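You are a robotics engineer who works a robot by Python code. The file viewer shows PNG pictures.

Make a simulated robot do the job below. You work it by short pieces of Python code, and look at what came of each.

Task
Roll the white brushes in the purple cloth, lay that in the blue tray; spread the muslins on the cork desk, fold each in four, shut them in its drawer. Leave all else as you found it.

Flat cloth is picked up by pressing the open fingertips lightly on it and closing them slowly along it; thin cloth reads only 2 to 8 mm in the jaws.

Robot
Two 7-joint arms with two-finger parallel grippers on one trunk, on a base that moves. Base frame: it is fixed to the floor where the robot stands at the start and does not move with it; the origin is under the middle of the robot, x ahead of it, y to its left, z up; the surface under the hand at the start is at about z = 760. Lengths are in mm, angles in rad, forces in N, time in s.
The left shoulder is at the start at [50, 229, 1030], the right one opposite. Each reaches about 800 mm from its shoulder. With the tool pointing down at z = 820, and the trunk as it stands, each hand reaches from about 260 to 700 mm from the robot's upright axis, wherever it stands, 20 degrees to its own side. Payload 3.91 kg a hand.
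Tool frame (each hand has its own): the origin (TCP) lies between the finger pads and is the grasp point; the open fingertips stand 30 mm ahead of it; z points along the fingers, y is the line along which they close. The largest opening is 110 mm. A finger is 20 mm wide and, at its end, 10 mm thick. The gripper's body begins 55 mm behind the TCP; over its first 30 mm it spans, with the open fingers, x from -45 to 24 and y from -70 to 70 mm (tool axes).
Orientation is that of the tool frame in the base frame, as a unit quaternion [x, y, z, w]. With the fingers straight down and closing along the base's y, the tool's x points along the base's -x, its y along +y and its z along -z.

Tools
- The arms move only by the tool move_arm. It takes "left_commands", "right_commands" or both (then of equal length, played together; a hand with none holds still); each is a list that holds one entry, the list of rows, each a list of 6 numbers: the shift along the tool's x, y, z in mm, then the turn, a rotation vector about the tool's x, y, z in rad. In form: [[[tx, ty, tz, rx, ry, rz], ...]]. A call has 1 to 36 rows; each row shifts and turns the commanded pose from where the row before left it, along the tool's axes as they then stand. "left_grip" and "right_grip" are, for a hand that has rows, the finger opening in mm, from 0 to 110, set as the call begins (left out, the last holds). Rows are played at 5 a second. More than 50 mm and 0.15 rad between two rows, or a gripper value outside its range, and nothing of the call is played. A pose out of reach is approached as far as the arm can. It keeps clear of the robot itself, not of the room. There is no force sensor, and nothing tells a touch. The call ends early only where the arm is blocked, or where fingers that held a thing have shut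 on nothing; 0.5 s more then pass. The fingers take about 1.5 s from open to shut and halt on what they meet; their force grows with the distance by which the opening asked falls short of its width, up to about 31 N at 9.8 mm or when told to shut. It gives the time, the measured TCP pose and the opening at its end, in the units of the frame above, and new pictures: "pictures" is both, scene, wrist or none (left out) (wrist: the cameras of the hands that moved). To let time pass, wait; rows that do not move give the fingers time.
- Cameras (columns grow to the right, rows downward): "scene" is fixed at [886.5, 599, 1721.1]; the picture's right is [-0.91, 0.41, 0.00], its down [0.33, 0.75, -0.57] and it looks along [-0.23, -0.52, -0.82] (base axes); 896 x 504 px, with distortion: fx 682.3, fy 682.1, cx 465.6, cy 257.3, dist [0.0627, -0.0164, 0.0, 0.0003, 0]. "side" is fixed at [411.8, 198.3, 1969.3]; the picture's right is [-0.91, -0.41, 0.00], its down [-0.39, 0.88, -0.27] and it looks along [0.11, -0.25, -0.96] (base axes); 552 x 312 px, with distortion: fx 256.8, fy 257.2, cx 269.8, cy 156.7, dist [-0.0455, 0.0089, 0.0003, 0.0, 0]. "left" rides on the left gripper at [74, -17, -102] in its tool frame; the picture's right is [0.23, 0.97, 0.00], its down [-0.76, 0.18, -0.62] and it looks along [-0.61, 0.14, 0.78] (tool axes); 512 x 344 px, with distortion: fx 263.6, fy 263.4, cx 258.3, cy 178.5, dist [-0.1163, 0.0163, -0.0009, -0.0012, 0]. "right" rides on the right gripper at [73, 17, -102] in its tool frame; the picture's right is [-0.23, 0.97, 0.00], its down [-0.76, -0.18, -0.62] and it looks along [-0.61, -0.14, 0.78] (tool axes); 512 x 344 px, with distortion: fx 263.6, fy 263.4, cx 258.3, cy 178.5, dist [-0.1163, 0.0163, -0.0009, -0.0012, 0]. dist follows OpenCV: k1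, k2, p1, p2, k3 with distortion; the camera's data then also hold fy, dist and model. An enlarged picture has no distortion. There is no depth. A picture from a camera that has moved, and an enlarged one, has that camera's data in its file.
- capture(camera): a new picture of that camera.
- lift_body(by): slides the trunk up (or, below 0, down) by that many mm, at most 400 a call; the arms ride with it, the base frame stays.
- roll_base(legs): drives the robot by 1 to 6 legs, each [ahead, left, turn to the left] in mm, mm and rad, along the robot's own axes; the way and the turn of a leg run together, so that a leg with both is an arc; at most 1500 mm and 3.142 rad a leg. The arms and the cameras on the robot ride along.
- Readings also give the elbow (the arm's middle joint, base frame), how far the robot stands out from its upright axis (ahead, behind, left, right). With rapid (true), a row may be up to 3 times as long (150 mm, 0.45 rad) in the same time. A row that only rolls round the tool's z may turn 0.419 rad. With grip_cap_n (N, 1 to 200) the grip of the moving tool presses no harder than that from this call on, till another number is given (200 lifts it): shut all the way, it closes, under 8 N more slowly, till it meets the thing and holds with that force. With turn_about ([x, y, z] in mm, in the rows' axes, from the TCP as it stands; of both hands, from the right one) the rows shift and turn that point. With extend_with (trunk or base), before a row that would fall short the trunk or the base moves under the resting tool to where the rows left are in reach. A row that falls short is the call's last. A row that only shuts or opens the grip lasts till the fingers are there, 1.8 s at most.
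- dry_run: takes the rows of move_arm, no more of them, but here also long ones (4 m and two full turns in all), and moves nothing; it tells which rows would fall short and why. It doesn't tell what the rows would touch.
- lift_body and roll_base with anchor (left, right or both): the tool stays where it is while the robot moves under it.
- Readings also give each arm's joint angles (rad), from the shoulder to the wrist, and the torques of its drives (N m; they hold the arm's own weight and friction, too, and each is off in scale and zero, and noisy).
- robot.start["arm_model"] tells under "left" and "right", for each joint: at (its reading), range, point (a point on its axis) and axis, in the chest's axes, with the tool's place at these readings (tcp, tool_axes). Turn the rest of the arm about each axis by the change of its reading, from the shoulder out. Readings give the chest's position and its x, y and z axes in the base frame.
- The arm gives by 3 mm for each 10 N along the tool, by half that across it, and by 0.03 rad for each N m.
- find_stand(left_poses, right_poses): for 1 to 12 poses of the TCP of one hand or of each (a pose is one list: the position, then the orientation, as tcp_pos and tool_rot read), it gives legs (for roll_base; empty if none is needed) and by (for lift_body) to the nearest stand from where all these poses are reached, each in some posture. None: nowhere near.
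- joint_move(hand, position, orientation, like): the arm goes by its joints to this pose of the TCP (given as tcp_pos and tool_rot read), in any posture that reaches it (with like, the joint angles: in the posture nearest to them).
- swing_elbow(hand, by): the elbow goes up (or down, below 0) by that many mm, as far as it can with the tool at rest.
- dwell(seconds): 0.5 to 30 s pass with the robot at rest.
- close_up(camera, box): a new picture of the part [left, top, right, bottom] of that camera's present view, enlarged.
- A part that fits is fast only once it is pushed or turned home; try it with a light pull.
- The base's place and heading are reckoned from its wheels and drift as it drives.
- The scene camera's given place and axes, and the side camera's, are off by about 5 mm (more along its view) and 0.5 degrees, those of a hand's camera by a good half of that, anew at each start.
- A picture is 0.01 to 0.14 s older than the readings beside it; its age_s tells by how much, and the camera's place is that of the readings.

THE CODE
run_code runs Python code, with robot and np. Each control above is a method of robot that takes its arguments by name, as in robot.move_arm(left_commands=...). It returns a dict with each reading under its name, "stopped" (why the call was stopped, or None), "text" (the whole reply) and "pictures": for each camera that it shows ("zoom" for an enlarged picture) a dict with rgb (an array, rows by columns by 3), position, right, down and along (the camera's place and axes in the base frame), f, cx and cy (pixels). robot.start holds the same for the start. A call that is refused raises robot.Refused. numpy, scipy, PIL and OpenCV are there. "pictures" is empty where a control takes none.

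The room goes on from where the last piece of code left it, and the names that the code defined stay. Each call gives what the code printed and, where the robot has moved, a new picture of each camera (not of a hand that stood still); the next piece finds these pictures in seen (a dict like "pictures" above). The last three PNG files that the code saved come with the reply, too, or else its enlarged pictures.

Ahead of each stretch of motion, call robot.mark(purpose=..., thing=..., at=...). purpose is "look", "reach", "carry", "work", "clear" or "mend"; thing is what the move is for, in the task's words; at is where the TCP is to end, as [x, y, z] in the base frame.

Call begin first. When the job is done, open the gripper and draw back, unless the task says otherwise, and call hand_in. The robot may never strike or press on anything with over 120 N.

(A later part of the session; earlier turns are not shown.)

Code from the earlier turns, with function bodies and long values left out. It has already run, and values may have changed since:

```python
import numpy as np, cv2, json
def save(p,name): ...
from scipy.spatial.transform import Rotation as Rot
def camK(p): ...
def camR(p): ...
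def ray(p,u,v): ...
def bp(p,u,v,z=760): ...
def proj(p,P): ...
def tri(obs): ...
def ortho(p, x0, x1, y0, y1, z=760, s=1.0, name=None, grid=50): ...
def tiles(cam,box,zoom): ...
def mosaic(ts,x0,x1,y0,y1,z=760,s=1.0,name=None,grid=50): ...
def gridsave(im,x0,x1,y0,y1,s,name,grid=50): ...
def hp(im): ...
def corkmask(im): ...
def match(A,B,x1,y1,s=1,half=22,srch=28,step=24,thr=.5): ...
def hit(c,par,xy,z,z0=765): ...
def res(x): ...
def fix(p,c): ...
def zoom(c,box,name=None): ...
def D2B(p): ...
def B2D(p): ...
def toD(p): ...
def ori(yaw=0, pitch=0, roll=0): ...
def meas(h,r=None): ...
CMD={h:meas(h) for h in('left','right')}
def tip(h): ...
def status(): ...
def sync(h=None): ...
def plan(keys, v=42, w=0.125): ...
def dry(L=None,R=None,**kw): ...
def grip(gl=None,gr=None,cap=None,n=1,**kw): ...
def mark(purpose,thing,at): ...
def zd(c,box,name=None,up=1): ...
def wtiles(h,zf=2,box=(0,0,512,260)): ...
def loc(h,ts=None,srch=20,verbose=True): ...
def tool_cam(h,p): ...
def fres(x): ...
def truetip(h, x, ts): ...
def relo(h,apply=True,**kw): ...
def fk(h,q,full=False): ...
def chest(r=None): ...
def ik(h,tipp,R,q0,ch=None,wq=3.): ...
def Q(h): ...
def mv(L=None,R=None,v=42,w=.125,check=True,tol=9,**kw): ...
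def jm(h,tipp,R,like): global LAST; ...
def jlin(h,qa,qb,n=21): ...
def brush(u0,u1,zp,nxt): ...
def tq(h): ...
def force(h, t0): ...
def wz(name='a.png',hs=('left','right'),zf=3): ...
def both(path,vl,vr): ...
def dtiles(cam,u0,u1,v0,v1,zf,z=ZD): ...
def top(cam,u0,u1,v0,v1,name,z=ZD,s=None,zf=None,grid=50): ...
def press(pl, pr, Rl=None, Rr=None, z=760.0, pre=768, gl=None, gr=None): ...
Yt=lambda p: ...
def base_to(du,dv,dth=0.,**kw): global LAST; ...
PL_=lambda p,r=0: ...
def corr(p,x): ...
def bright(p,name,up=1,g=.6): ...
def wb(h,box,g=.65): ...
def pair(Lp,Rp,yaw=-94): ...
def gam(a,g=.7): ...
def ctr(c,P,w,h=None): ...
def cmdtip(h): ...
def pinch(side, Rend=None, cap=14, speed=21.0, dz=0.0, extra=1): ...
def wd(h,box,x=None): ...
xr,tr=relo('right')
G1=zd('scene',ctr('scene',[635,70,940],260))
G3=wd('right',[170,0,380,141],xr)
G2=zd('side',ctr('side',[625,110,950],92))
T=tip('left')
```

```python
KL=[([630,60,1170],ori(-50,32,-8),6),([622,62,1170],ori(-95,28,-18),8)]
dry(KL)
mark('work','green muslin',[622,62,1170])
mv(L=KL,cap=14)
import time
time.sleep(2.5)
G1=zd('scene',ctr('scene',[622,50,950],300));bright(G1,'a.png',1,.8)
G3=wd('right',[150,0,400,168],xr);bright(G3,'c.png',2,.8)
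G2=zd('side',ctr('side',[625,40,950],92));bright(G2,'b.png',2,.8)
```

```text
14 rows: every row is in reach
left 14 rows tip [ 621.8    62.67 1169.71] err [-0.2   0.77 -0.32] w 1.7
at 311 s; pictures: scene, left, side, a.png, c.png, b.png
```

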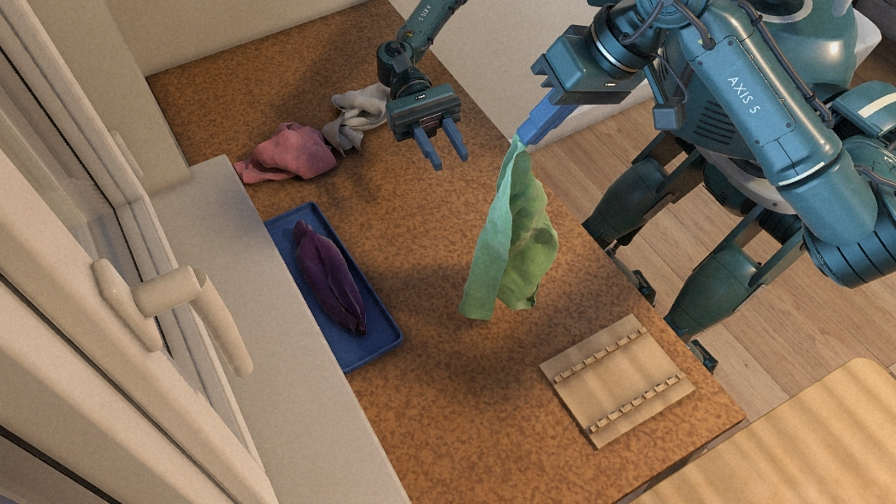

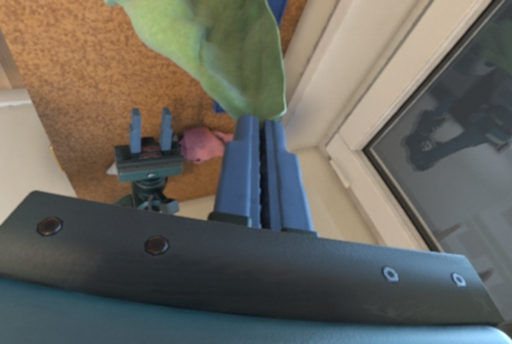

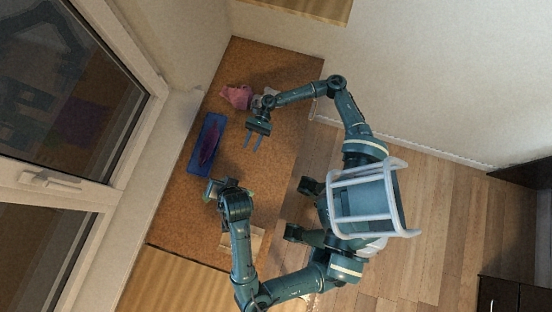

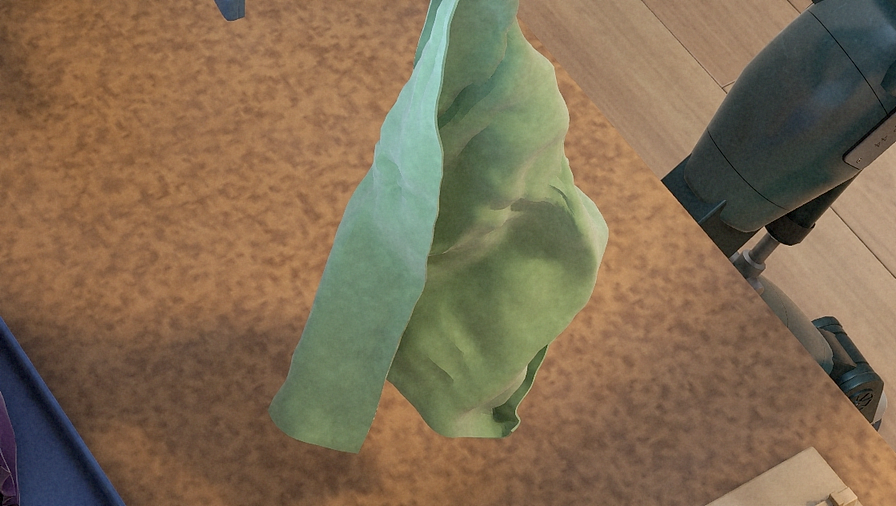

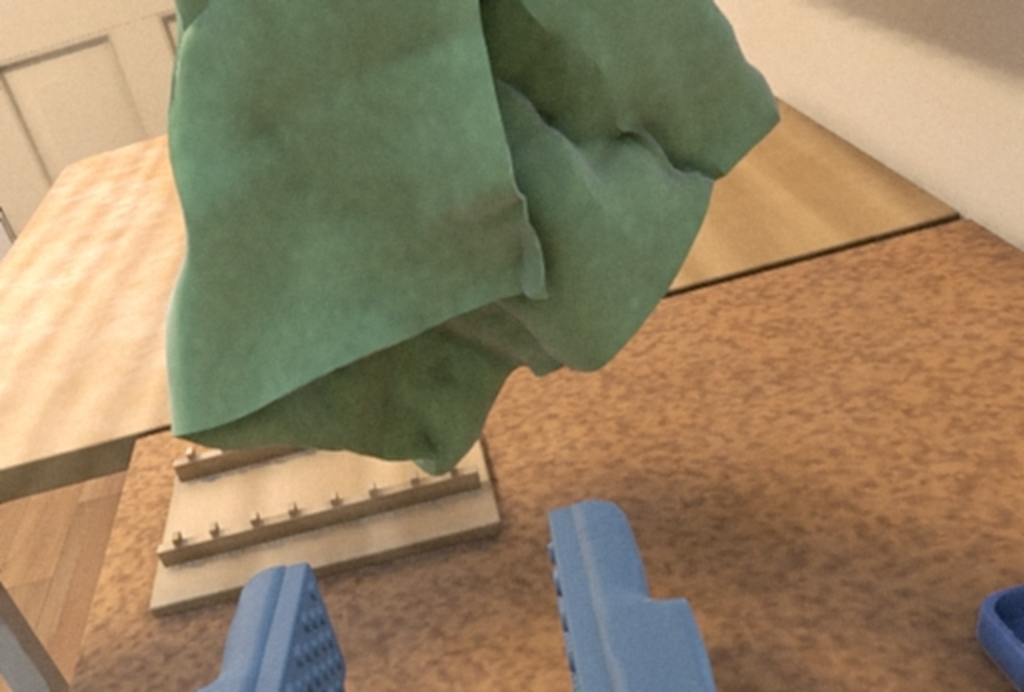

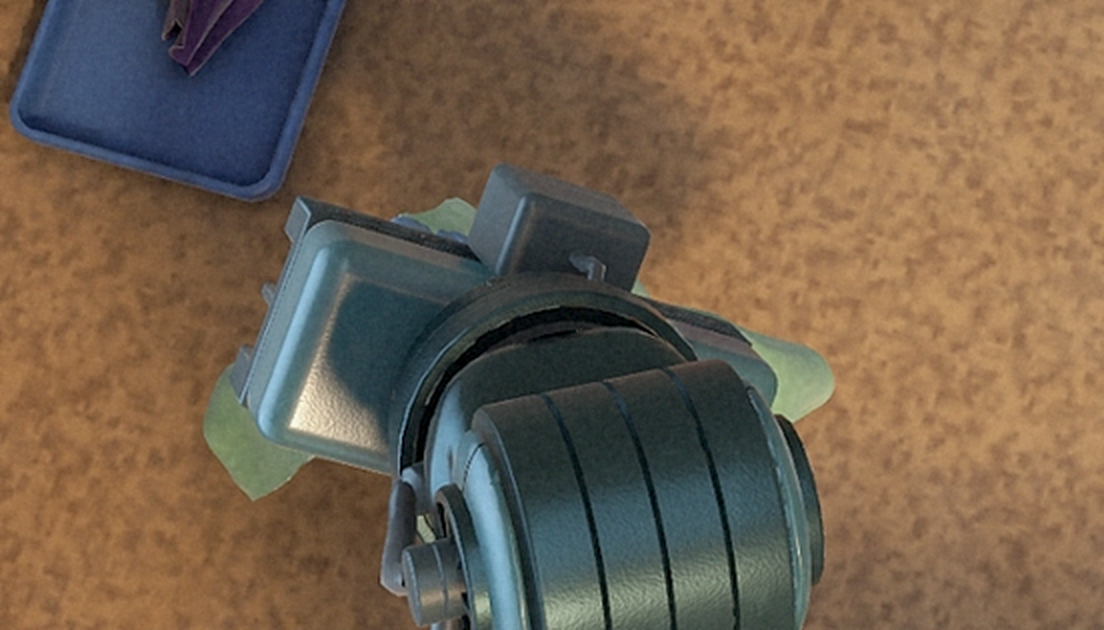

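```python
G3=wd('right',[150,0,400,168],xr);bright(G3,'c.png',2,.8)
G2=zd('side',ctr('side',[625,40,950],92));bright(G2,'b.png',2,.8)
xl,tl=relo('left')
G4=wd('left',[60,0,330,181],xl);bright(G4,'a.png',2,.8)
T=tip('left')
def epi(pa,u,v,pb,ts):
    r=ray(pa,u,v);P=np.array(pa['position'])+np.outer(ts,r);uv=proj(pb,P)
    for t_,p_,q_ in zip(ts,P,uv):print(int(t_),p_.round(),q_.round(),'dist',np.linalg.norm(p_-T).round())
epi(G3,545/2,298/2,G2,np.arange(240,330,10.))
print(tri([(G3,175/2,435/2),(G2,833/2,380/2)]))
```

```text
left n 1259 cam shift [ 4.82 -2.54  2.43] rot mrad [ 0.36  2.87 14.54] med 0.1 tip shift [ 6.11 -1.44  2.19]
left true tip [ 624.15   58.6  1171.3 ] off [2.4  4.48 3.26] was [0.05 8.55 1.67] rot [ 1.6   0.9  13.13]
240 [643. -35. 943.] [291.  51.] dist 247.0
250 [644. -25. 939.] [286.  64.] dist 247.0
260 [645. -16. 936.] [281.  77.] dist 248.0
270 [646.  -7. 932.] [276.  90.] dist 249.0
280 [647.   2. 928.] [270. 103.] dist 250.0
290 [649.  12. 925.] [265. 117.] dist 252.0
300 [650.  21. 921.] [260. 130.] dist 254.0
310 [651.  30. 917.] [255. 143.] dist 257.0
320 [652.  39. 914.] [249. 156.] dist 260.0
(array([534.3 ,  26.16, 907.67]), [array([-0.1,  0.1]), array([-0.,  0.])])
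at 311 s; pictures: c.png, b.png, a.png
```

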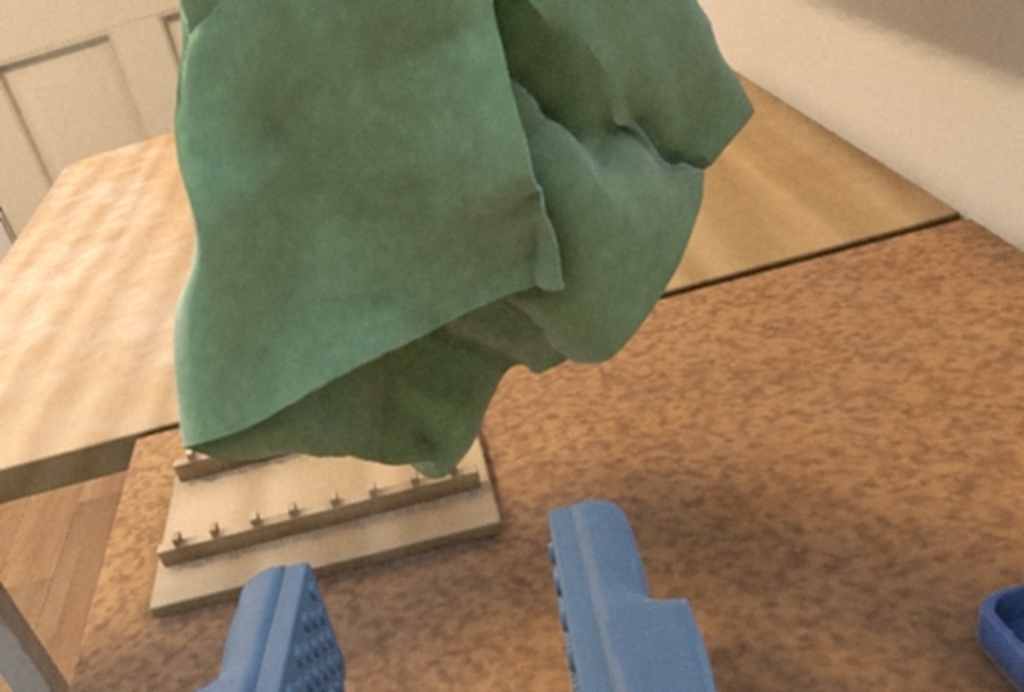

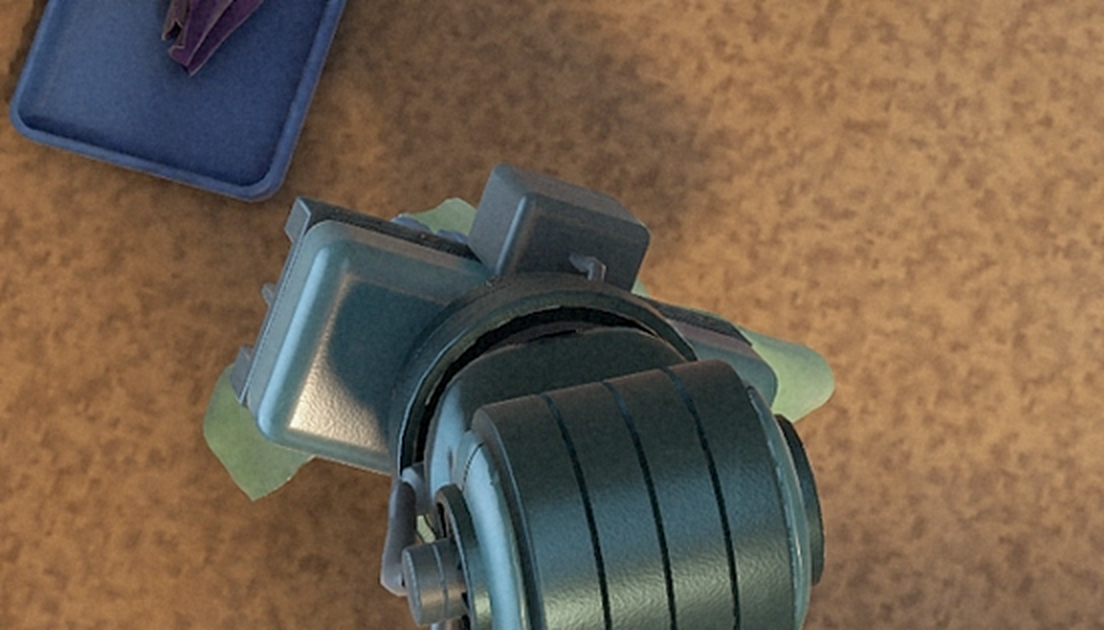

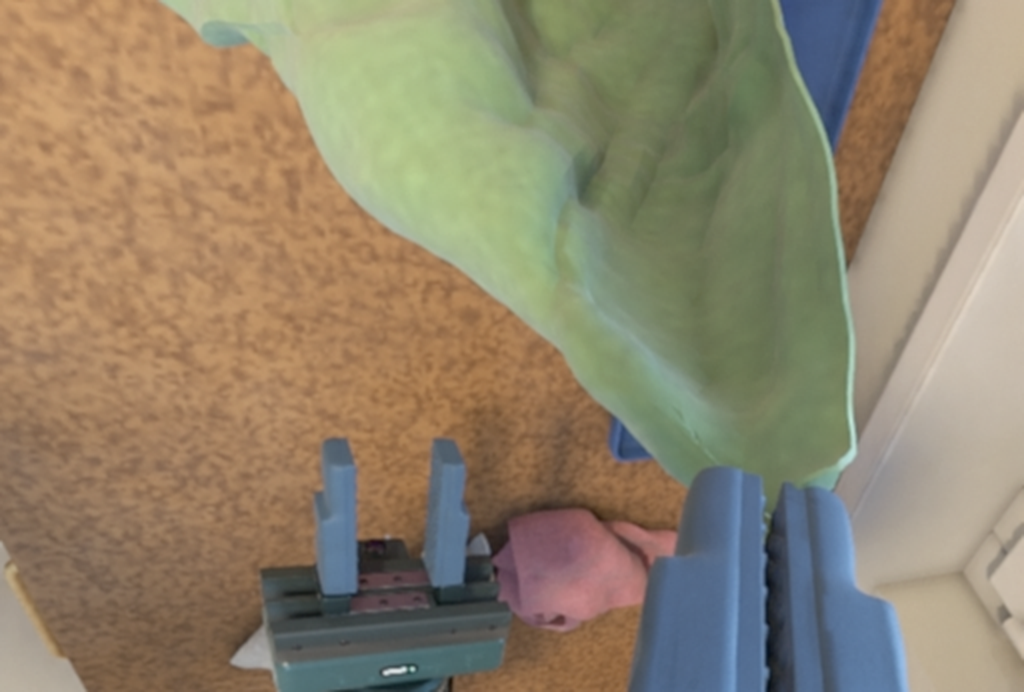

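```python
Rl=CMD['left'][1];Rz=lambda a:Rot.from_euler('z',a,degrees=True)
KL=[([617,60,1168],Rz(-38)*Rl,6),([610,62,1166],Rz(-76)*Rl,7)]
KR=[([595,-110,936],ori(-90,3,86),6),([574,-70,930],ori(-90,0,88),7)]
dry(KL,KR)
mark('reach','green muslin',[572,30,932])
mv(L=KL,R=KR,gr=30,cap=14)
time.sleep(2.8)
print(status())
```

```text
13 rows: every row is in reach
left 13 rows tip [ 609.62   62.39 1166.04] err [-0.38  0.35  0.07] w 1.7
right 13 rows tip [574.08 -69.86 930.21] err [0.13 0.14 0.21] w 30.0
left tip [ 609.62   62.39 1166.04] meas-cmd [-0.38  0.35  0.07] rot err mrad [ 1.17 -1.03 -1.49] w 1.7 elb [ 450.  303. 1155.]
   q [1.99, 0.39, -1.15, 0.96, 2.16, -1.95, -1.92] tq [13.58, -0.33, 4.77, 0.4, 0.33, 0.42, 0.04]
right tip [574.08 -69.86 930.21] meas-cmd [0.13 0.14 0.21] rot err mrad [-0.08  1.01  1.58] w 30.0 elb [ 355. -495.  960.]
   q [1.2, 0.95, -1.38, 1.78, -0.21, 0.77, -1.63] tq [14.37, 2.7, 9.63, 2.77, 0.64, 0.36, -0.21]
t 314.2 stopped None chest [ 129.46  -20.99 1027.1 ]
None
at 315 s; pictures: scene, right, left, side
```

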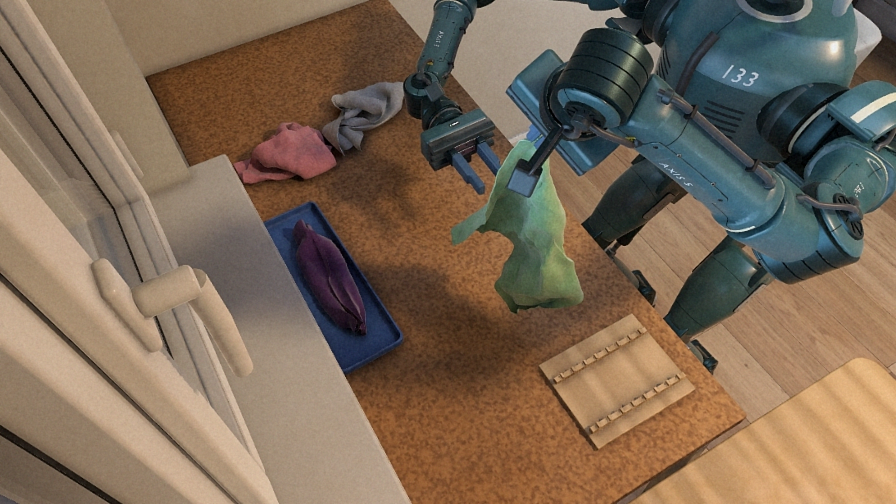

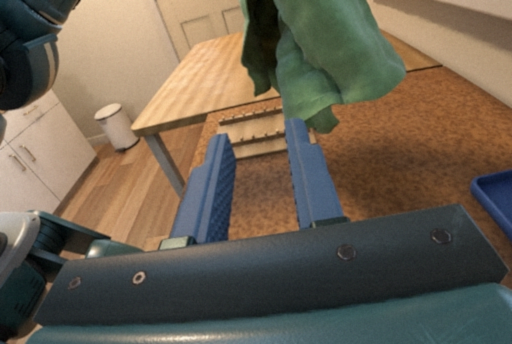

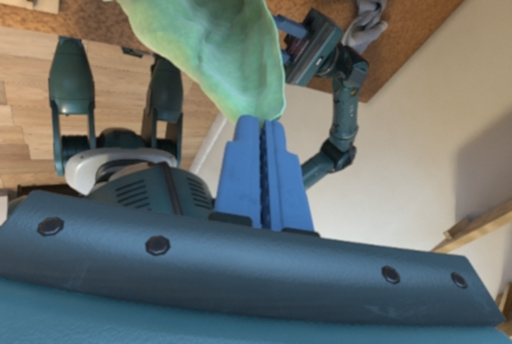

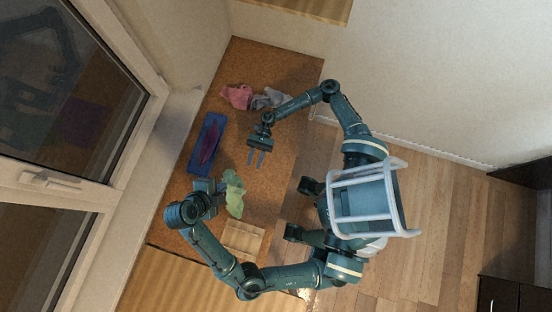

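```python
time.sleep(2)
xr,tr=relo('right');xl,tl=relo('left')
G3=wd('right',[130,0,400,181],xr);bright(G3,'c.png',2,.8)
G2=zd('side',ctr('side',[600,20,950],92));bright(G2,'b.png',2,.8)
G1=zd('scene',ctr('scene',[600,30,950],280));bright(G1,'a.png',1,.8)
```

```text
right n 511 cam shift [-1.96  6.25  5.27] rot mrad [ 1.41  3.01 13.14] med 0.09 tip shift [-3.9   6.12  5.51]
right true tip [573.64 -70.19 930.1 ] off [-3.75  4.68  3.55] was [-3.31  5.    3.66] rot [ 0.9   2.86 13.29]
left n 718 cam shift [-6.68  0.    0.6 ] rot mrad [-5.7   3.38  6.55] med 0.1 tip shift [-6.34 -1.02  1.43]
left true tip [ 605.77   61.89 1165.26] off [-1.45  3.98  2.47] was [2.4  4.48 3.26] rot [-7.31  1.7   5.14]
at 316 s; pictures: c.png, b.png, a.png
```

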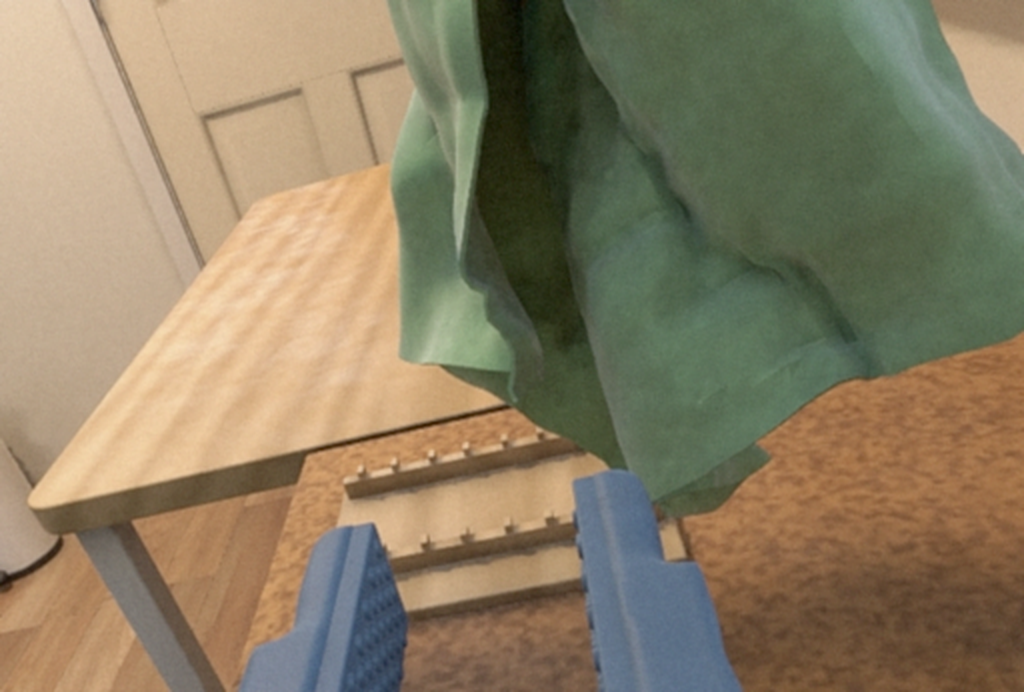

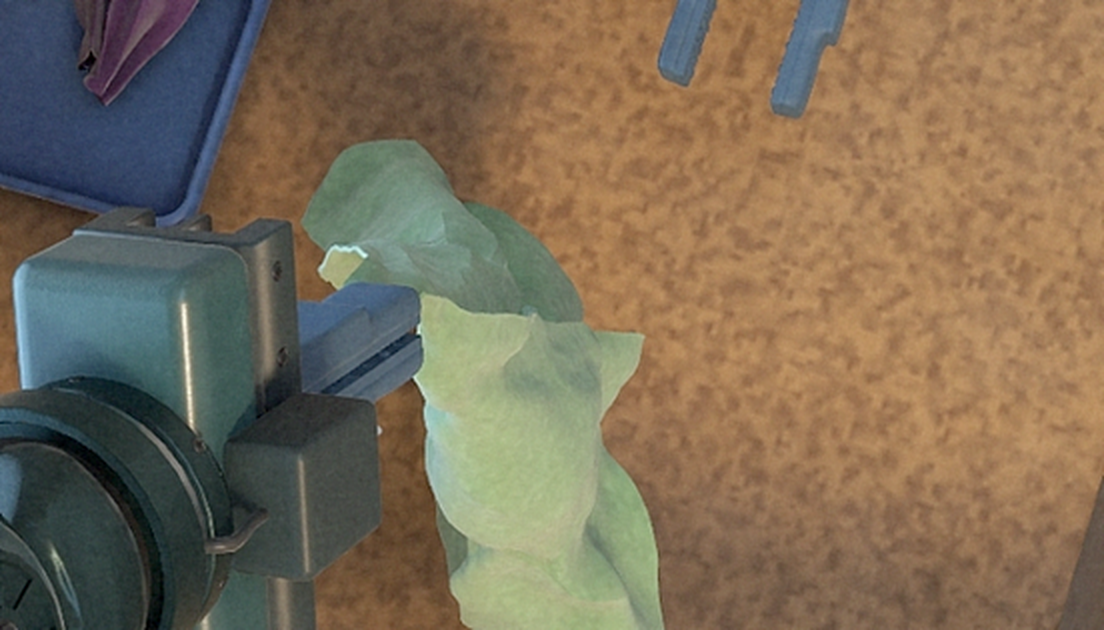

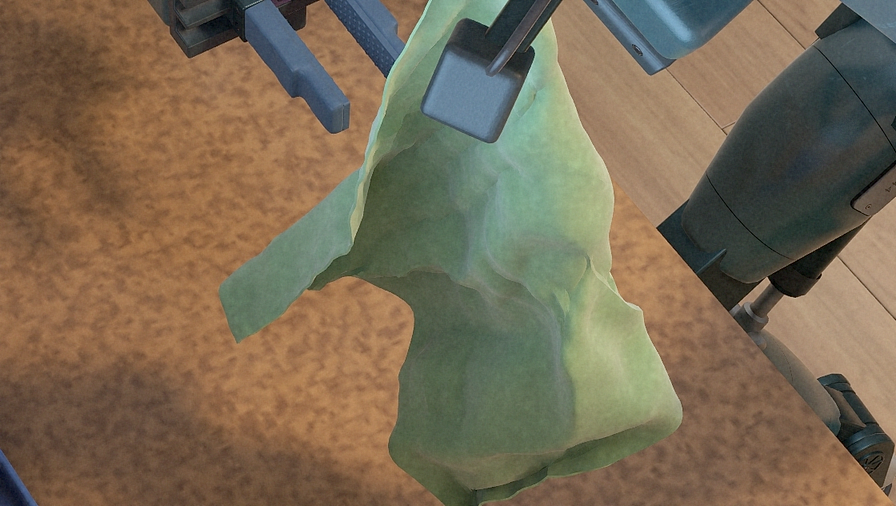

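```python
G3=wd('right',[190,20,330,114],xr);bright(G3,'c.png',2,.8)
G2=zd('side',ctr('side',[585,25,935],50));bright(G2,'b.png',2,.8)
T=tip('left');print(T,G3['rgb'].shape)
```

```text
[ 605.77   61.89 1165.26] (346, 512, 3)
at 316 s; pictures: c.png, b.png
```

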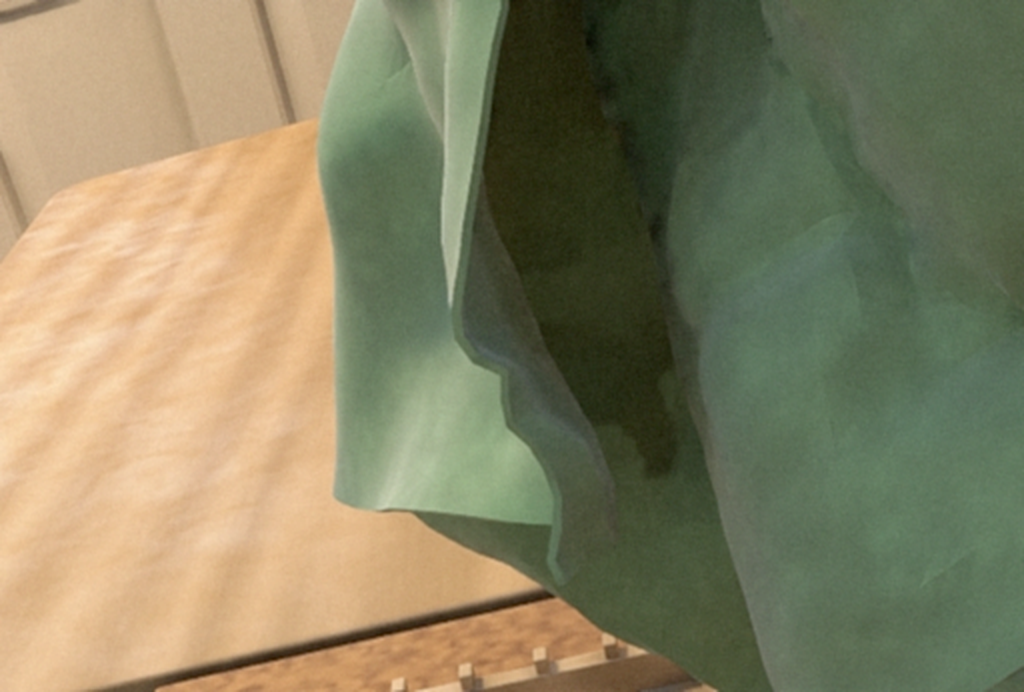

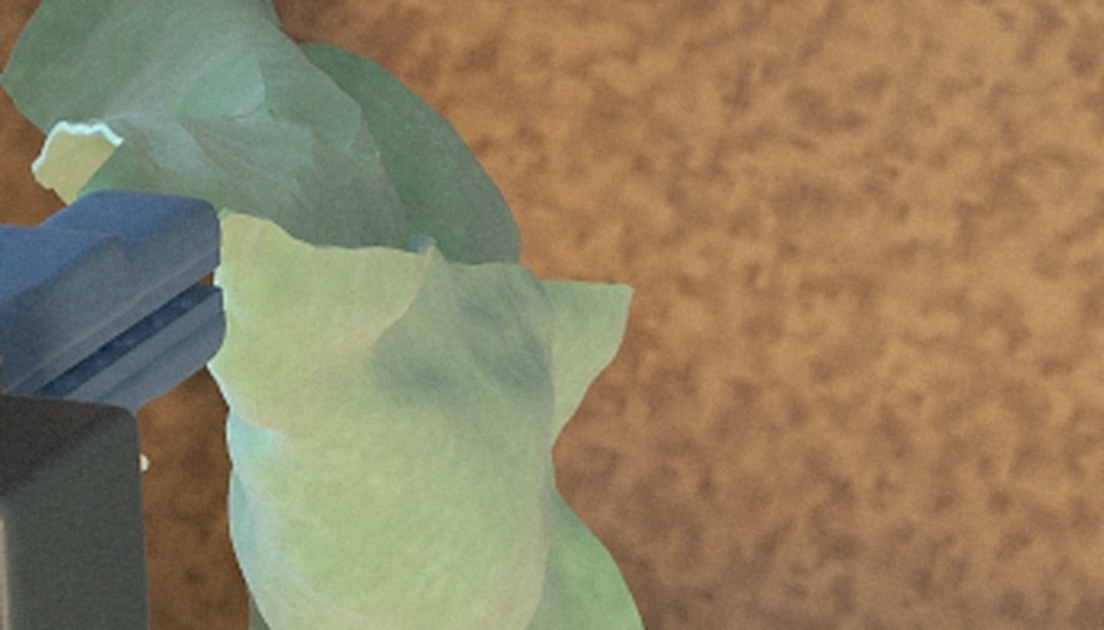

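```python
print('bulge',tri([(G3,455/2,320/2),(G2,633/2,288/2)]))
epi(G3,558/2,582/2,G2,np.arange(220,290,10.))
print('fold',tri([(G3,338/2,498/2),(G2,640/2,625/2)]))
```

```text
bulge (array([571.63,  17.81, 951.26]), [array([-2. ,  0.8]), array([-1.1, -0.2])])
220 [578.   3. 924.] [318. 114.] dist 250.0
230 [577.  12. 920.] [313. 139.] dist 252.0
240 [577.  22. 916.] [307. 164.] dist 254.0
250 [576.  31. 912.] [302. 190.] dist 257.0
260 [575.  40. 908.] [297. 215.] dist 260.0
270 [575.  49. 904.] [291. 240.] dist 263.0
280 [574.  58. 901.] [286. 266.] dist 267.0
fold (array([548.82,  71.01, 916.78]), [array([16.6, -7.2]), array([15.1,  1.6])])
at 316 s; pictures: none, as the robot has not moved
```

```python
mark('reach','green muslin',[576,35,929])
mv(R=[([575,-5,929],ori(-90,0,90),3),([576,35,929],None,4)],gr=24,cap=14)
time.sleep(1)
G3=wd('right',[170,50,350,171],xr);bright(G3,'c.png',2,.8)
G2=zd('side',ctr('side',[585,25,935],50));bright(G2,'b.png',2,.8)
```

```text
right 7 rows tip [576.45  35.39 928.92] err [ 0.56  0.39 -0.05] w 25.4
at 319 s; pictures: scene, right, side, c.png, b.png
```

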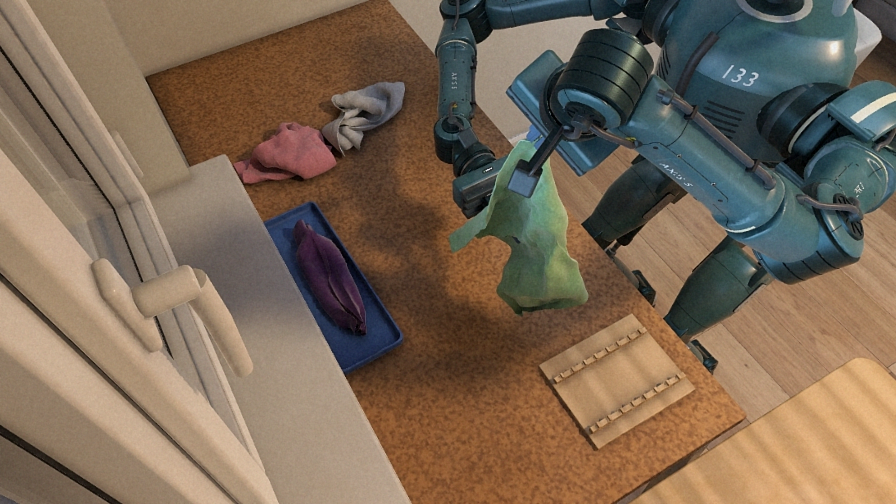

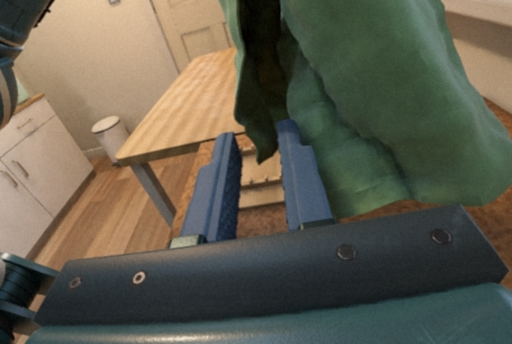

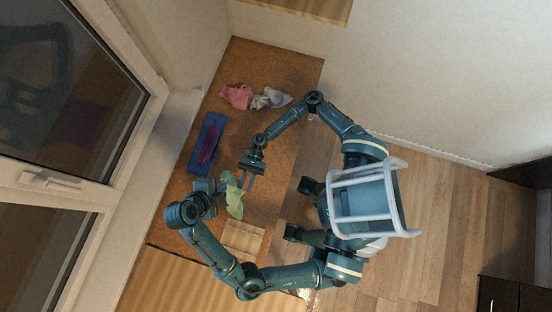

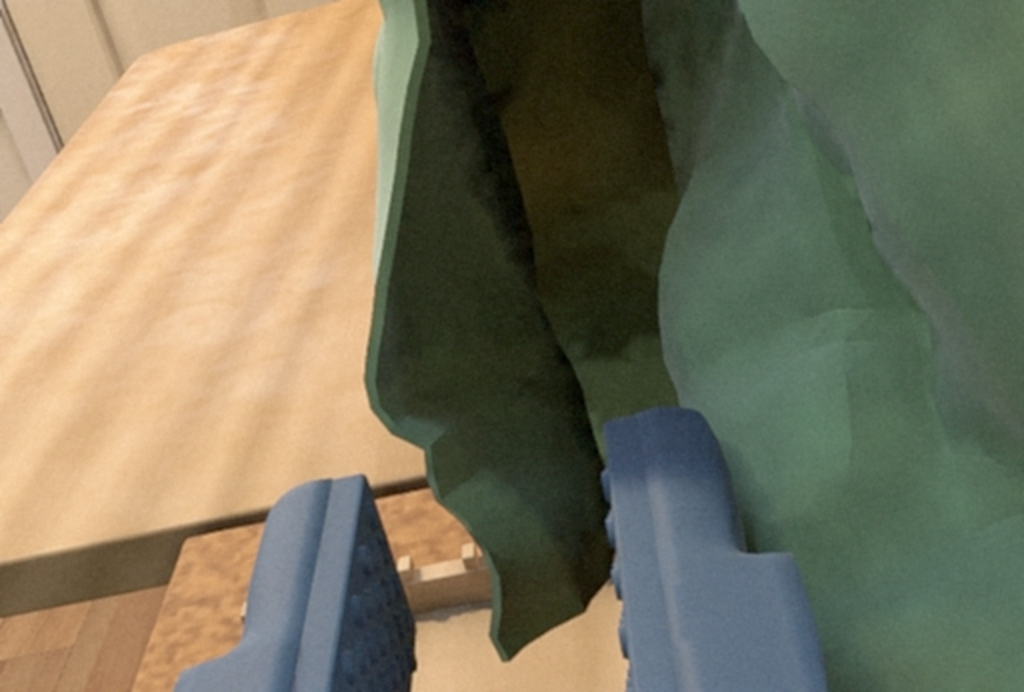

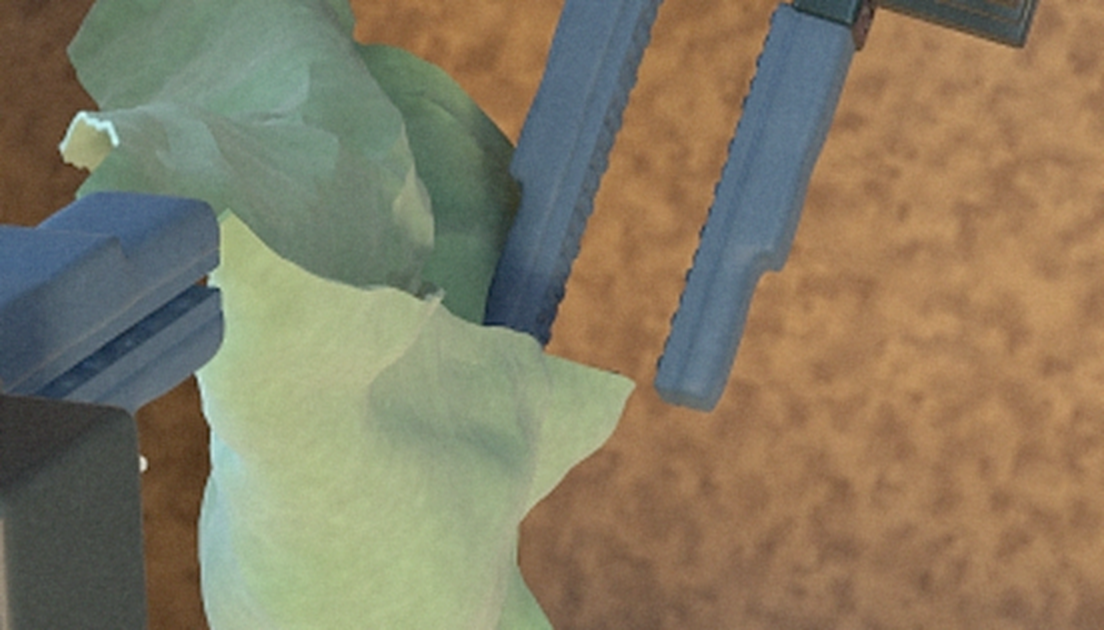

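```python
mv(R=[([573,38,928],Rz(-12)*ori(-90,0,90),2),([575,47,927],Rz(-20)*ori(-90,0,90),3)],cap=14)
time.sleep(1.5)
G3=wd('right',[170,70,350,191],xr);bright(G3,'c.png',2,.8)
G2=zd('side',ctr('side',[585,35,935],50));bright(G2,'b.png',2,.8)
```

```text
right 5 rows tip [575.34  46.47 927.26] err [ 0.4  -0.55  0.25] w 22.4
at 320 s; pictures: scene, right, side, c.png, b.png
```

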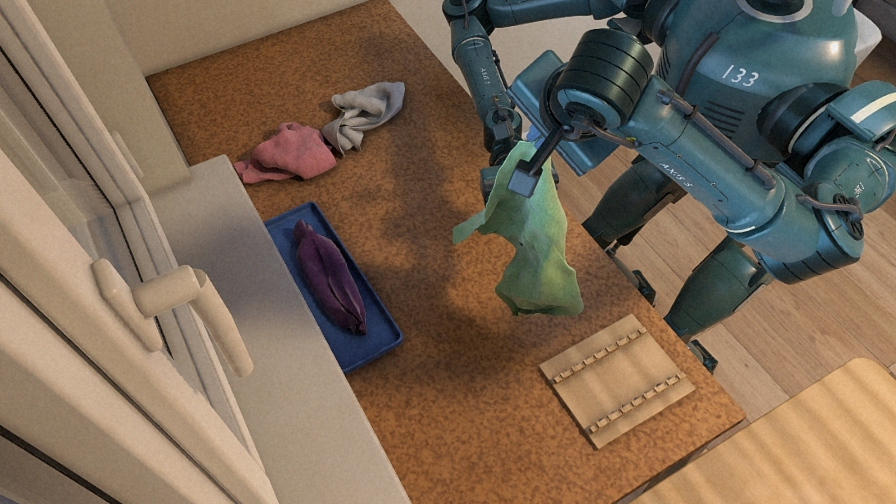

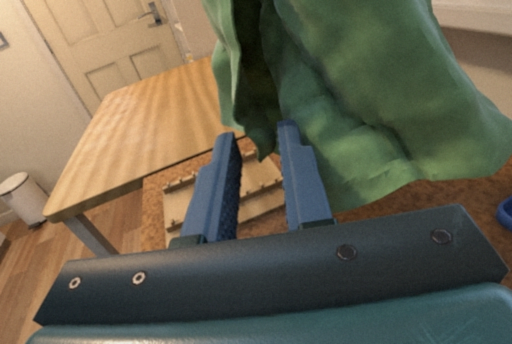

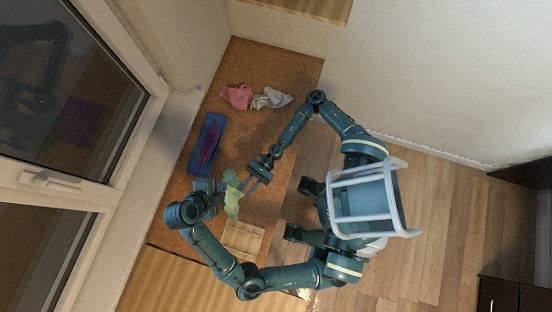

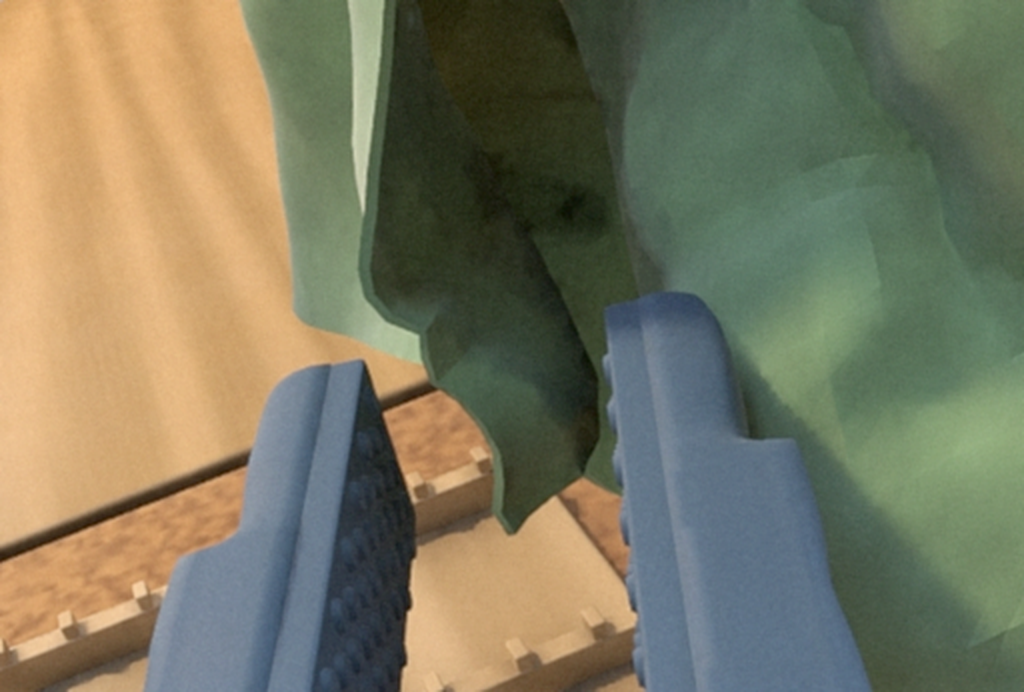

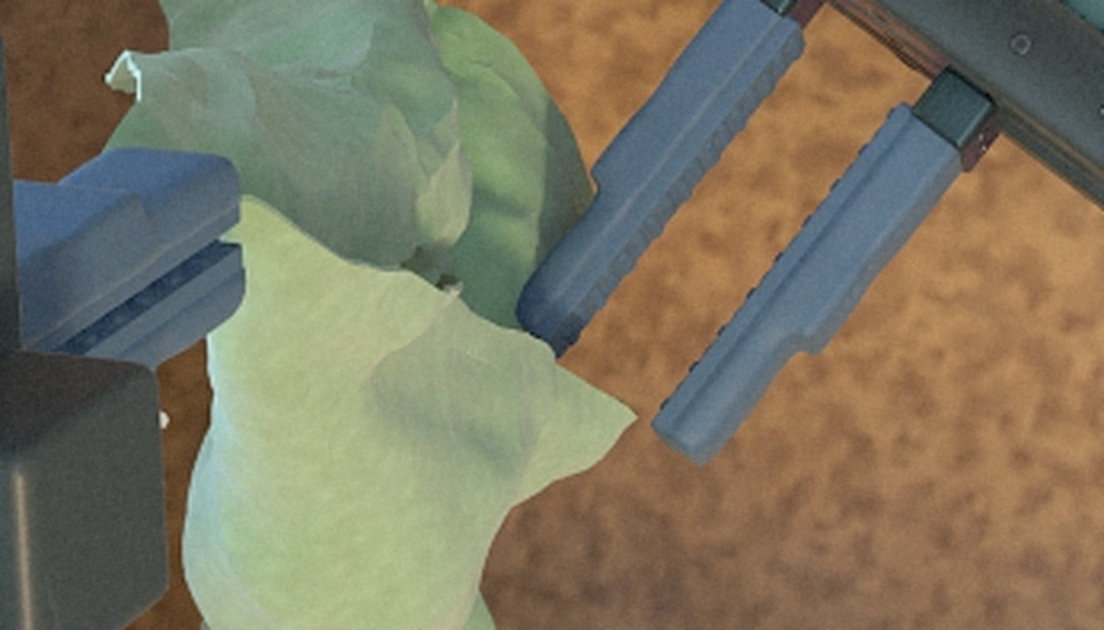

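```python
mark('mend','green muslin',[568,5,948])
mv(R=[([569,25,930],Rz(-18)*ori(-90,0,86),2),([565,0,948],Rz(-15)*ori(-90,0,76),4)],gr=20,cap=14)
time.sleep(2.5)
G3=wd('right',[170,40,350,161],xr);bright(G3,'c.png',2,.7)
G2=zd('side',ctr('side',[585,25,935],50));bright(G2,'b.png',2,.8)
G4=wd('left',[170,0,350,121],xl);bright(G4,'a.png',2,.8)
```

```text
right 6 rows tip [565.52  -0.47 947.57] err [ 0.52 -0.51 -0.61] w 19.5
at 327 s; pictures: scene, right, side, c.png, b.png, a.png
```

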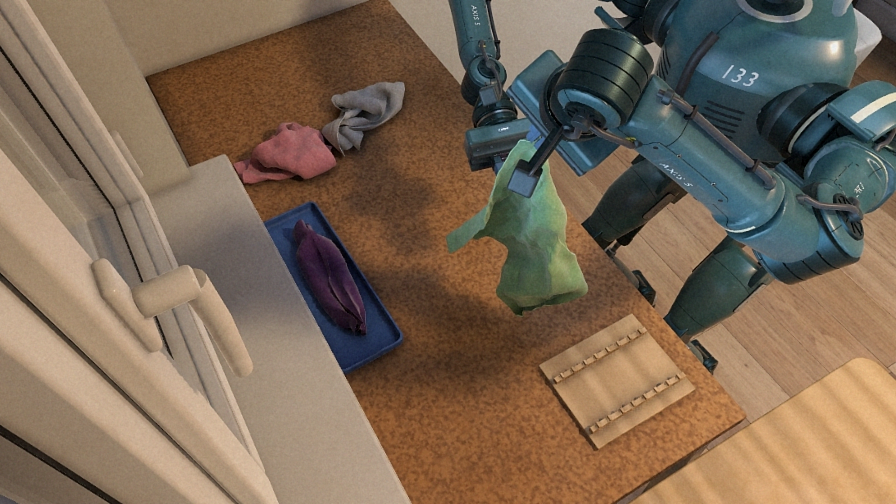

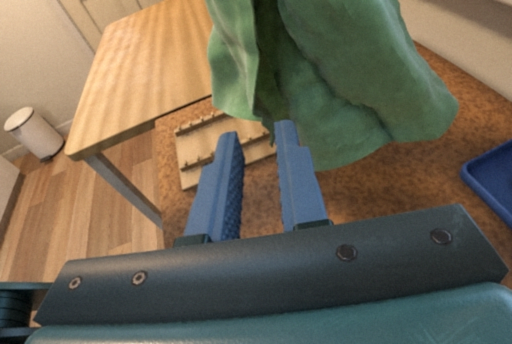

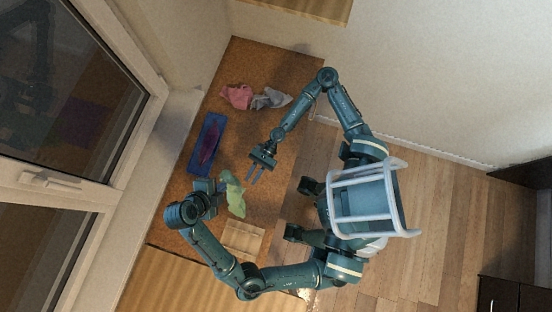

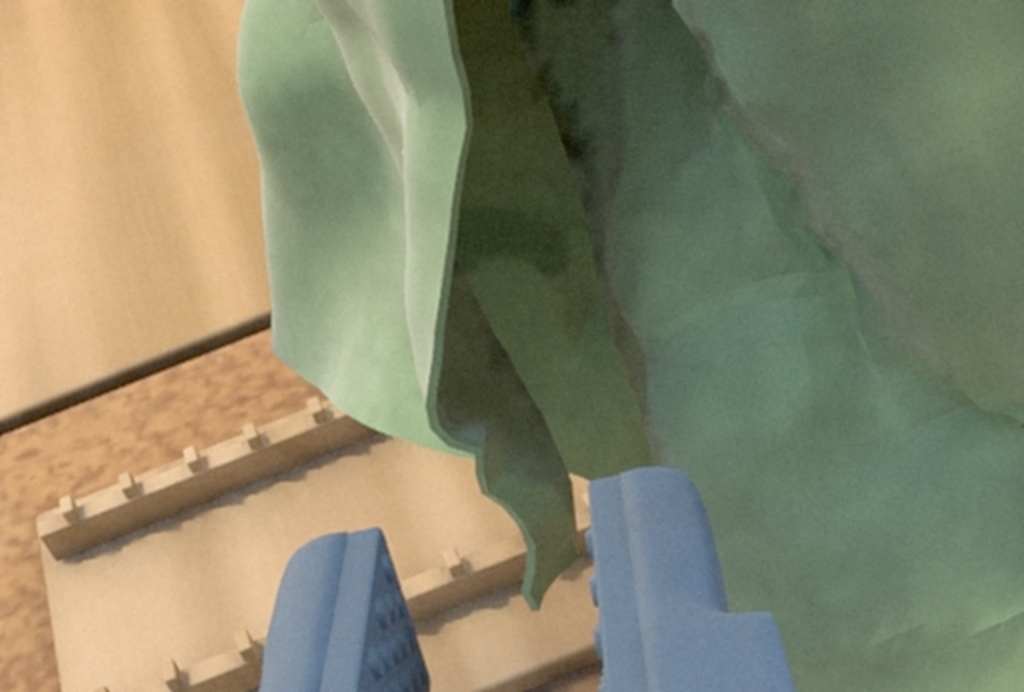

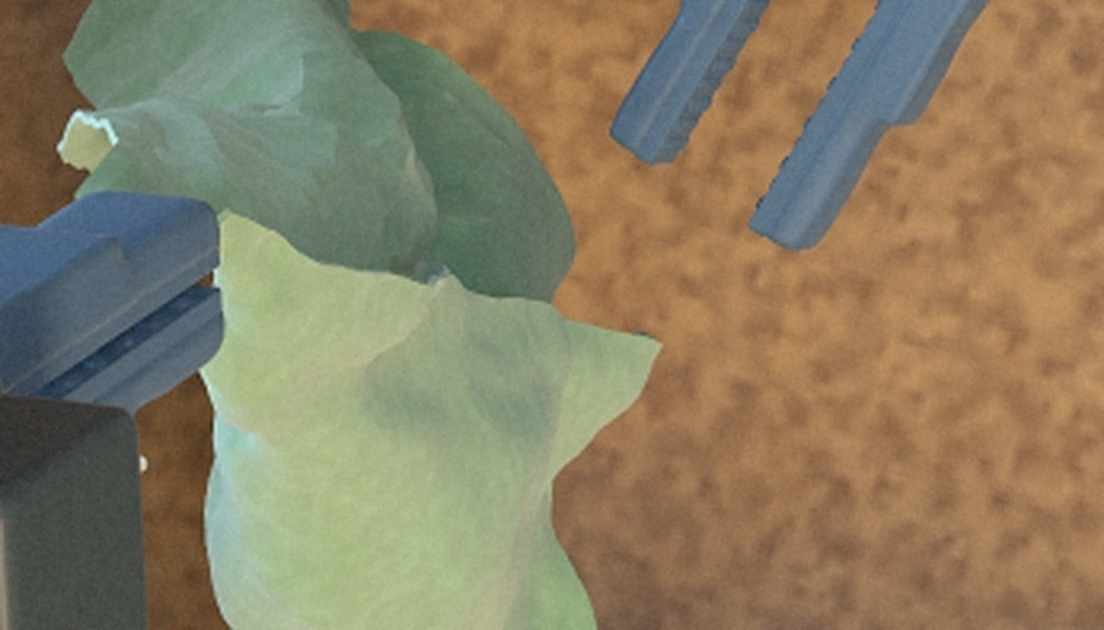

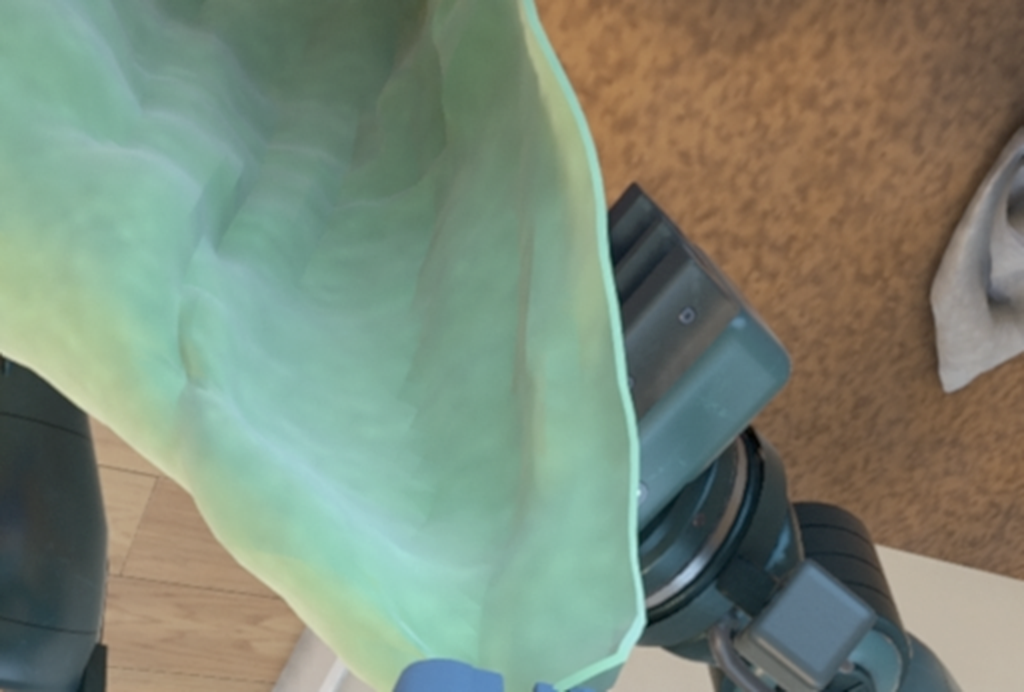

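```python
G3=wd('right',[170,40,350,161],xr);bright(G3,'c.png',2,.7)
G2=zd('side',ctr('side',[585,25,935],50));bright(G2,'b.png',2,.8)
print('bulge',tri([(G3,430/2,412/2),(G2,662/2,345/2)]))
print('tip',tri([(G3,535/2,606/2),(G2,645/2,333/2)]))
print(G3['position'])
for q in[(655,460),(630,350),(600,270),(578,540),(540,410)]:
    r=ray(G3,q[0]/2,q[1]/2);print(q,[(np.array(G3['position'])+r*(vv-G3['position'][1])/r[1]).round().tolist() for vv in(30,45,60)])
for q in[(577,245),(555,300),(530,140),(436,240),(400,110)]:
    print(q,[bp(G2,q[0]/2,q[1]/2,zz).round().tolist() for zz in(890,920,960)])
```

```text
bulge (array([563.76,  26.19, 952.99]), [array([-4.6,  2.5]), array([-3. , -0.9])])
tip (array([569.88,  21.43, 922.83]), [array([ 1.1, -0.5]), array([1. , 0.3])])
[ 555.01 -110.46 1052.57]
(655, 460) [[591.0, 30.0, 931.0], [595.0, 45.0, 918.0], [598.0, 60.0, 905.0]]
(630, 350) [[590.0, 30.0, 948.0], [594.0, 45.0, 937.0], [598.0, 60.0, 926.0]]
(600, 270) [[589.0, 30.0, 960.0], [592.0, 45.0, 950.0], [596.0, 60.0, 940.0]]
(578, 540) [[579.0, 30.0, 923.0], [581.0, 45.0, 909.0], [584.0, 60.0, 895.0]]
(540, 410) [[578.0, 30.0, 945.0], [580.0, 45.0, 933.0], [583.0, 60.0, 922.0]]
(577, 245) [[593.0, 5.0, 890.0], [588.0, 9.0, 920.0], [582.0, 15.0, 960.0]]
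(555, 300) [[593.0, 17.0, 890.0], [589.0, 20.0, 920.0], [583.0, 25.0, 960.0]]
(530, 140) [[608.0, -11.0, 890.0], [603.0, -7.0, 920.0], [597.0, -1.0, 960.0]]
(436, 240) [[619.0, 13.0, 890.0], [614.0, 16.0, 920.0], [607.0, 21.0, 960.0]]
(400, 110) [[634.0, -9.0, 890.0], [628.0, -5.0, 920.0], [621.0, 1.0, 960.0]]
at 327 s; pictures: c.png, b.png
```

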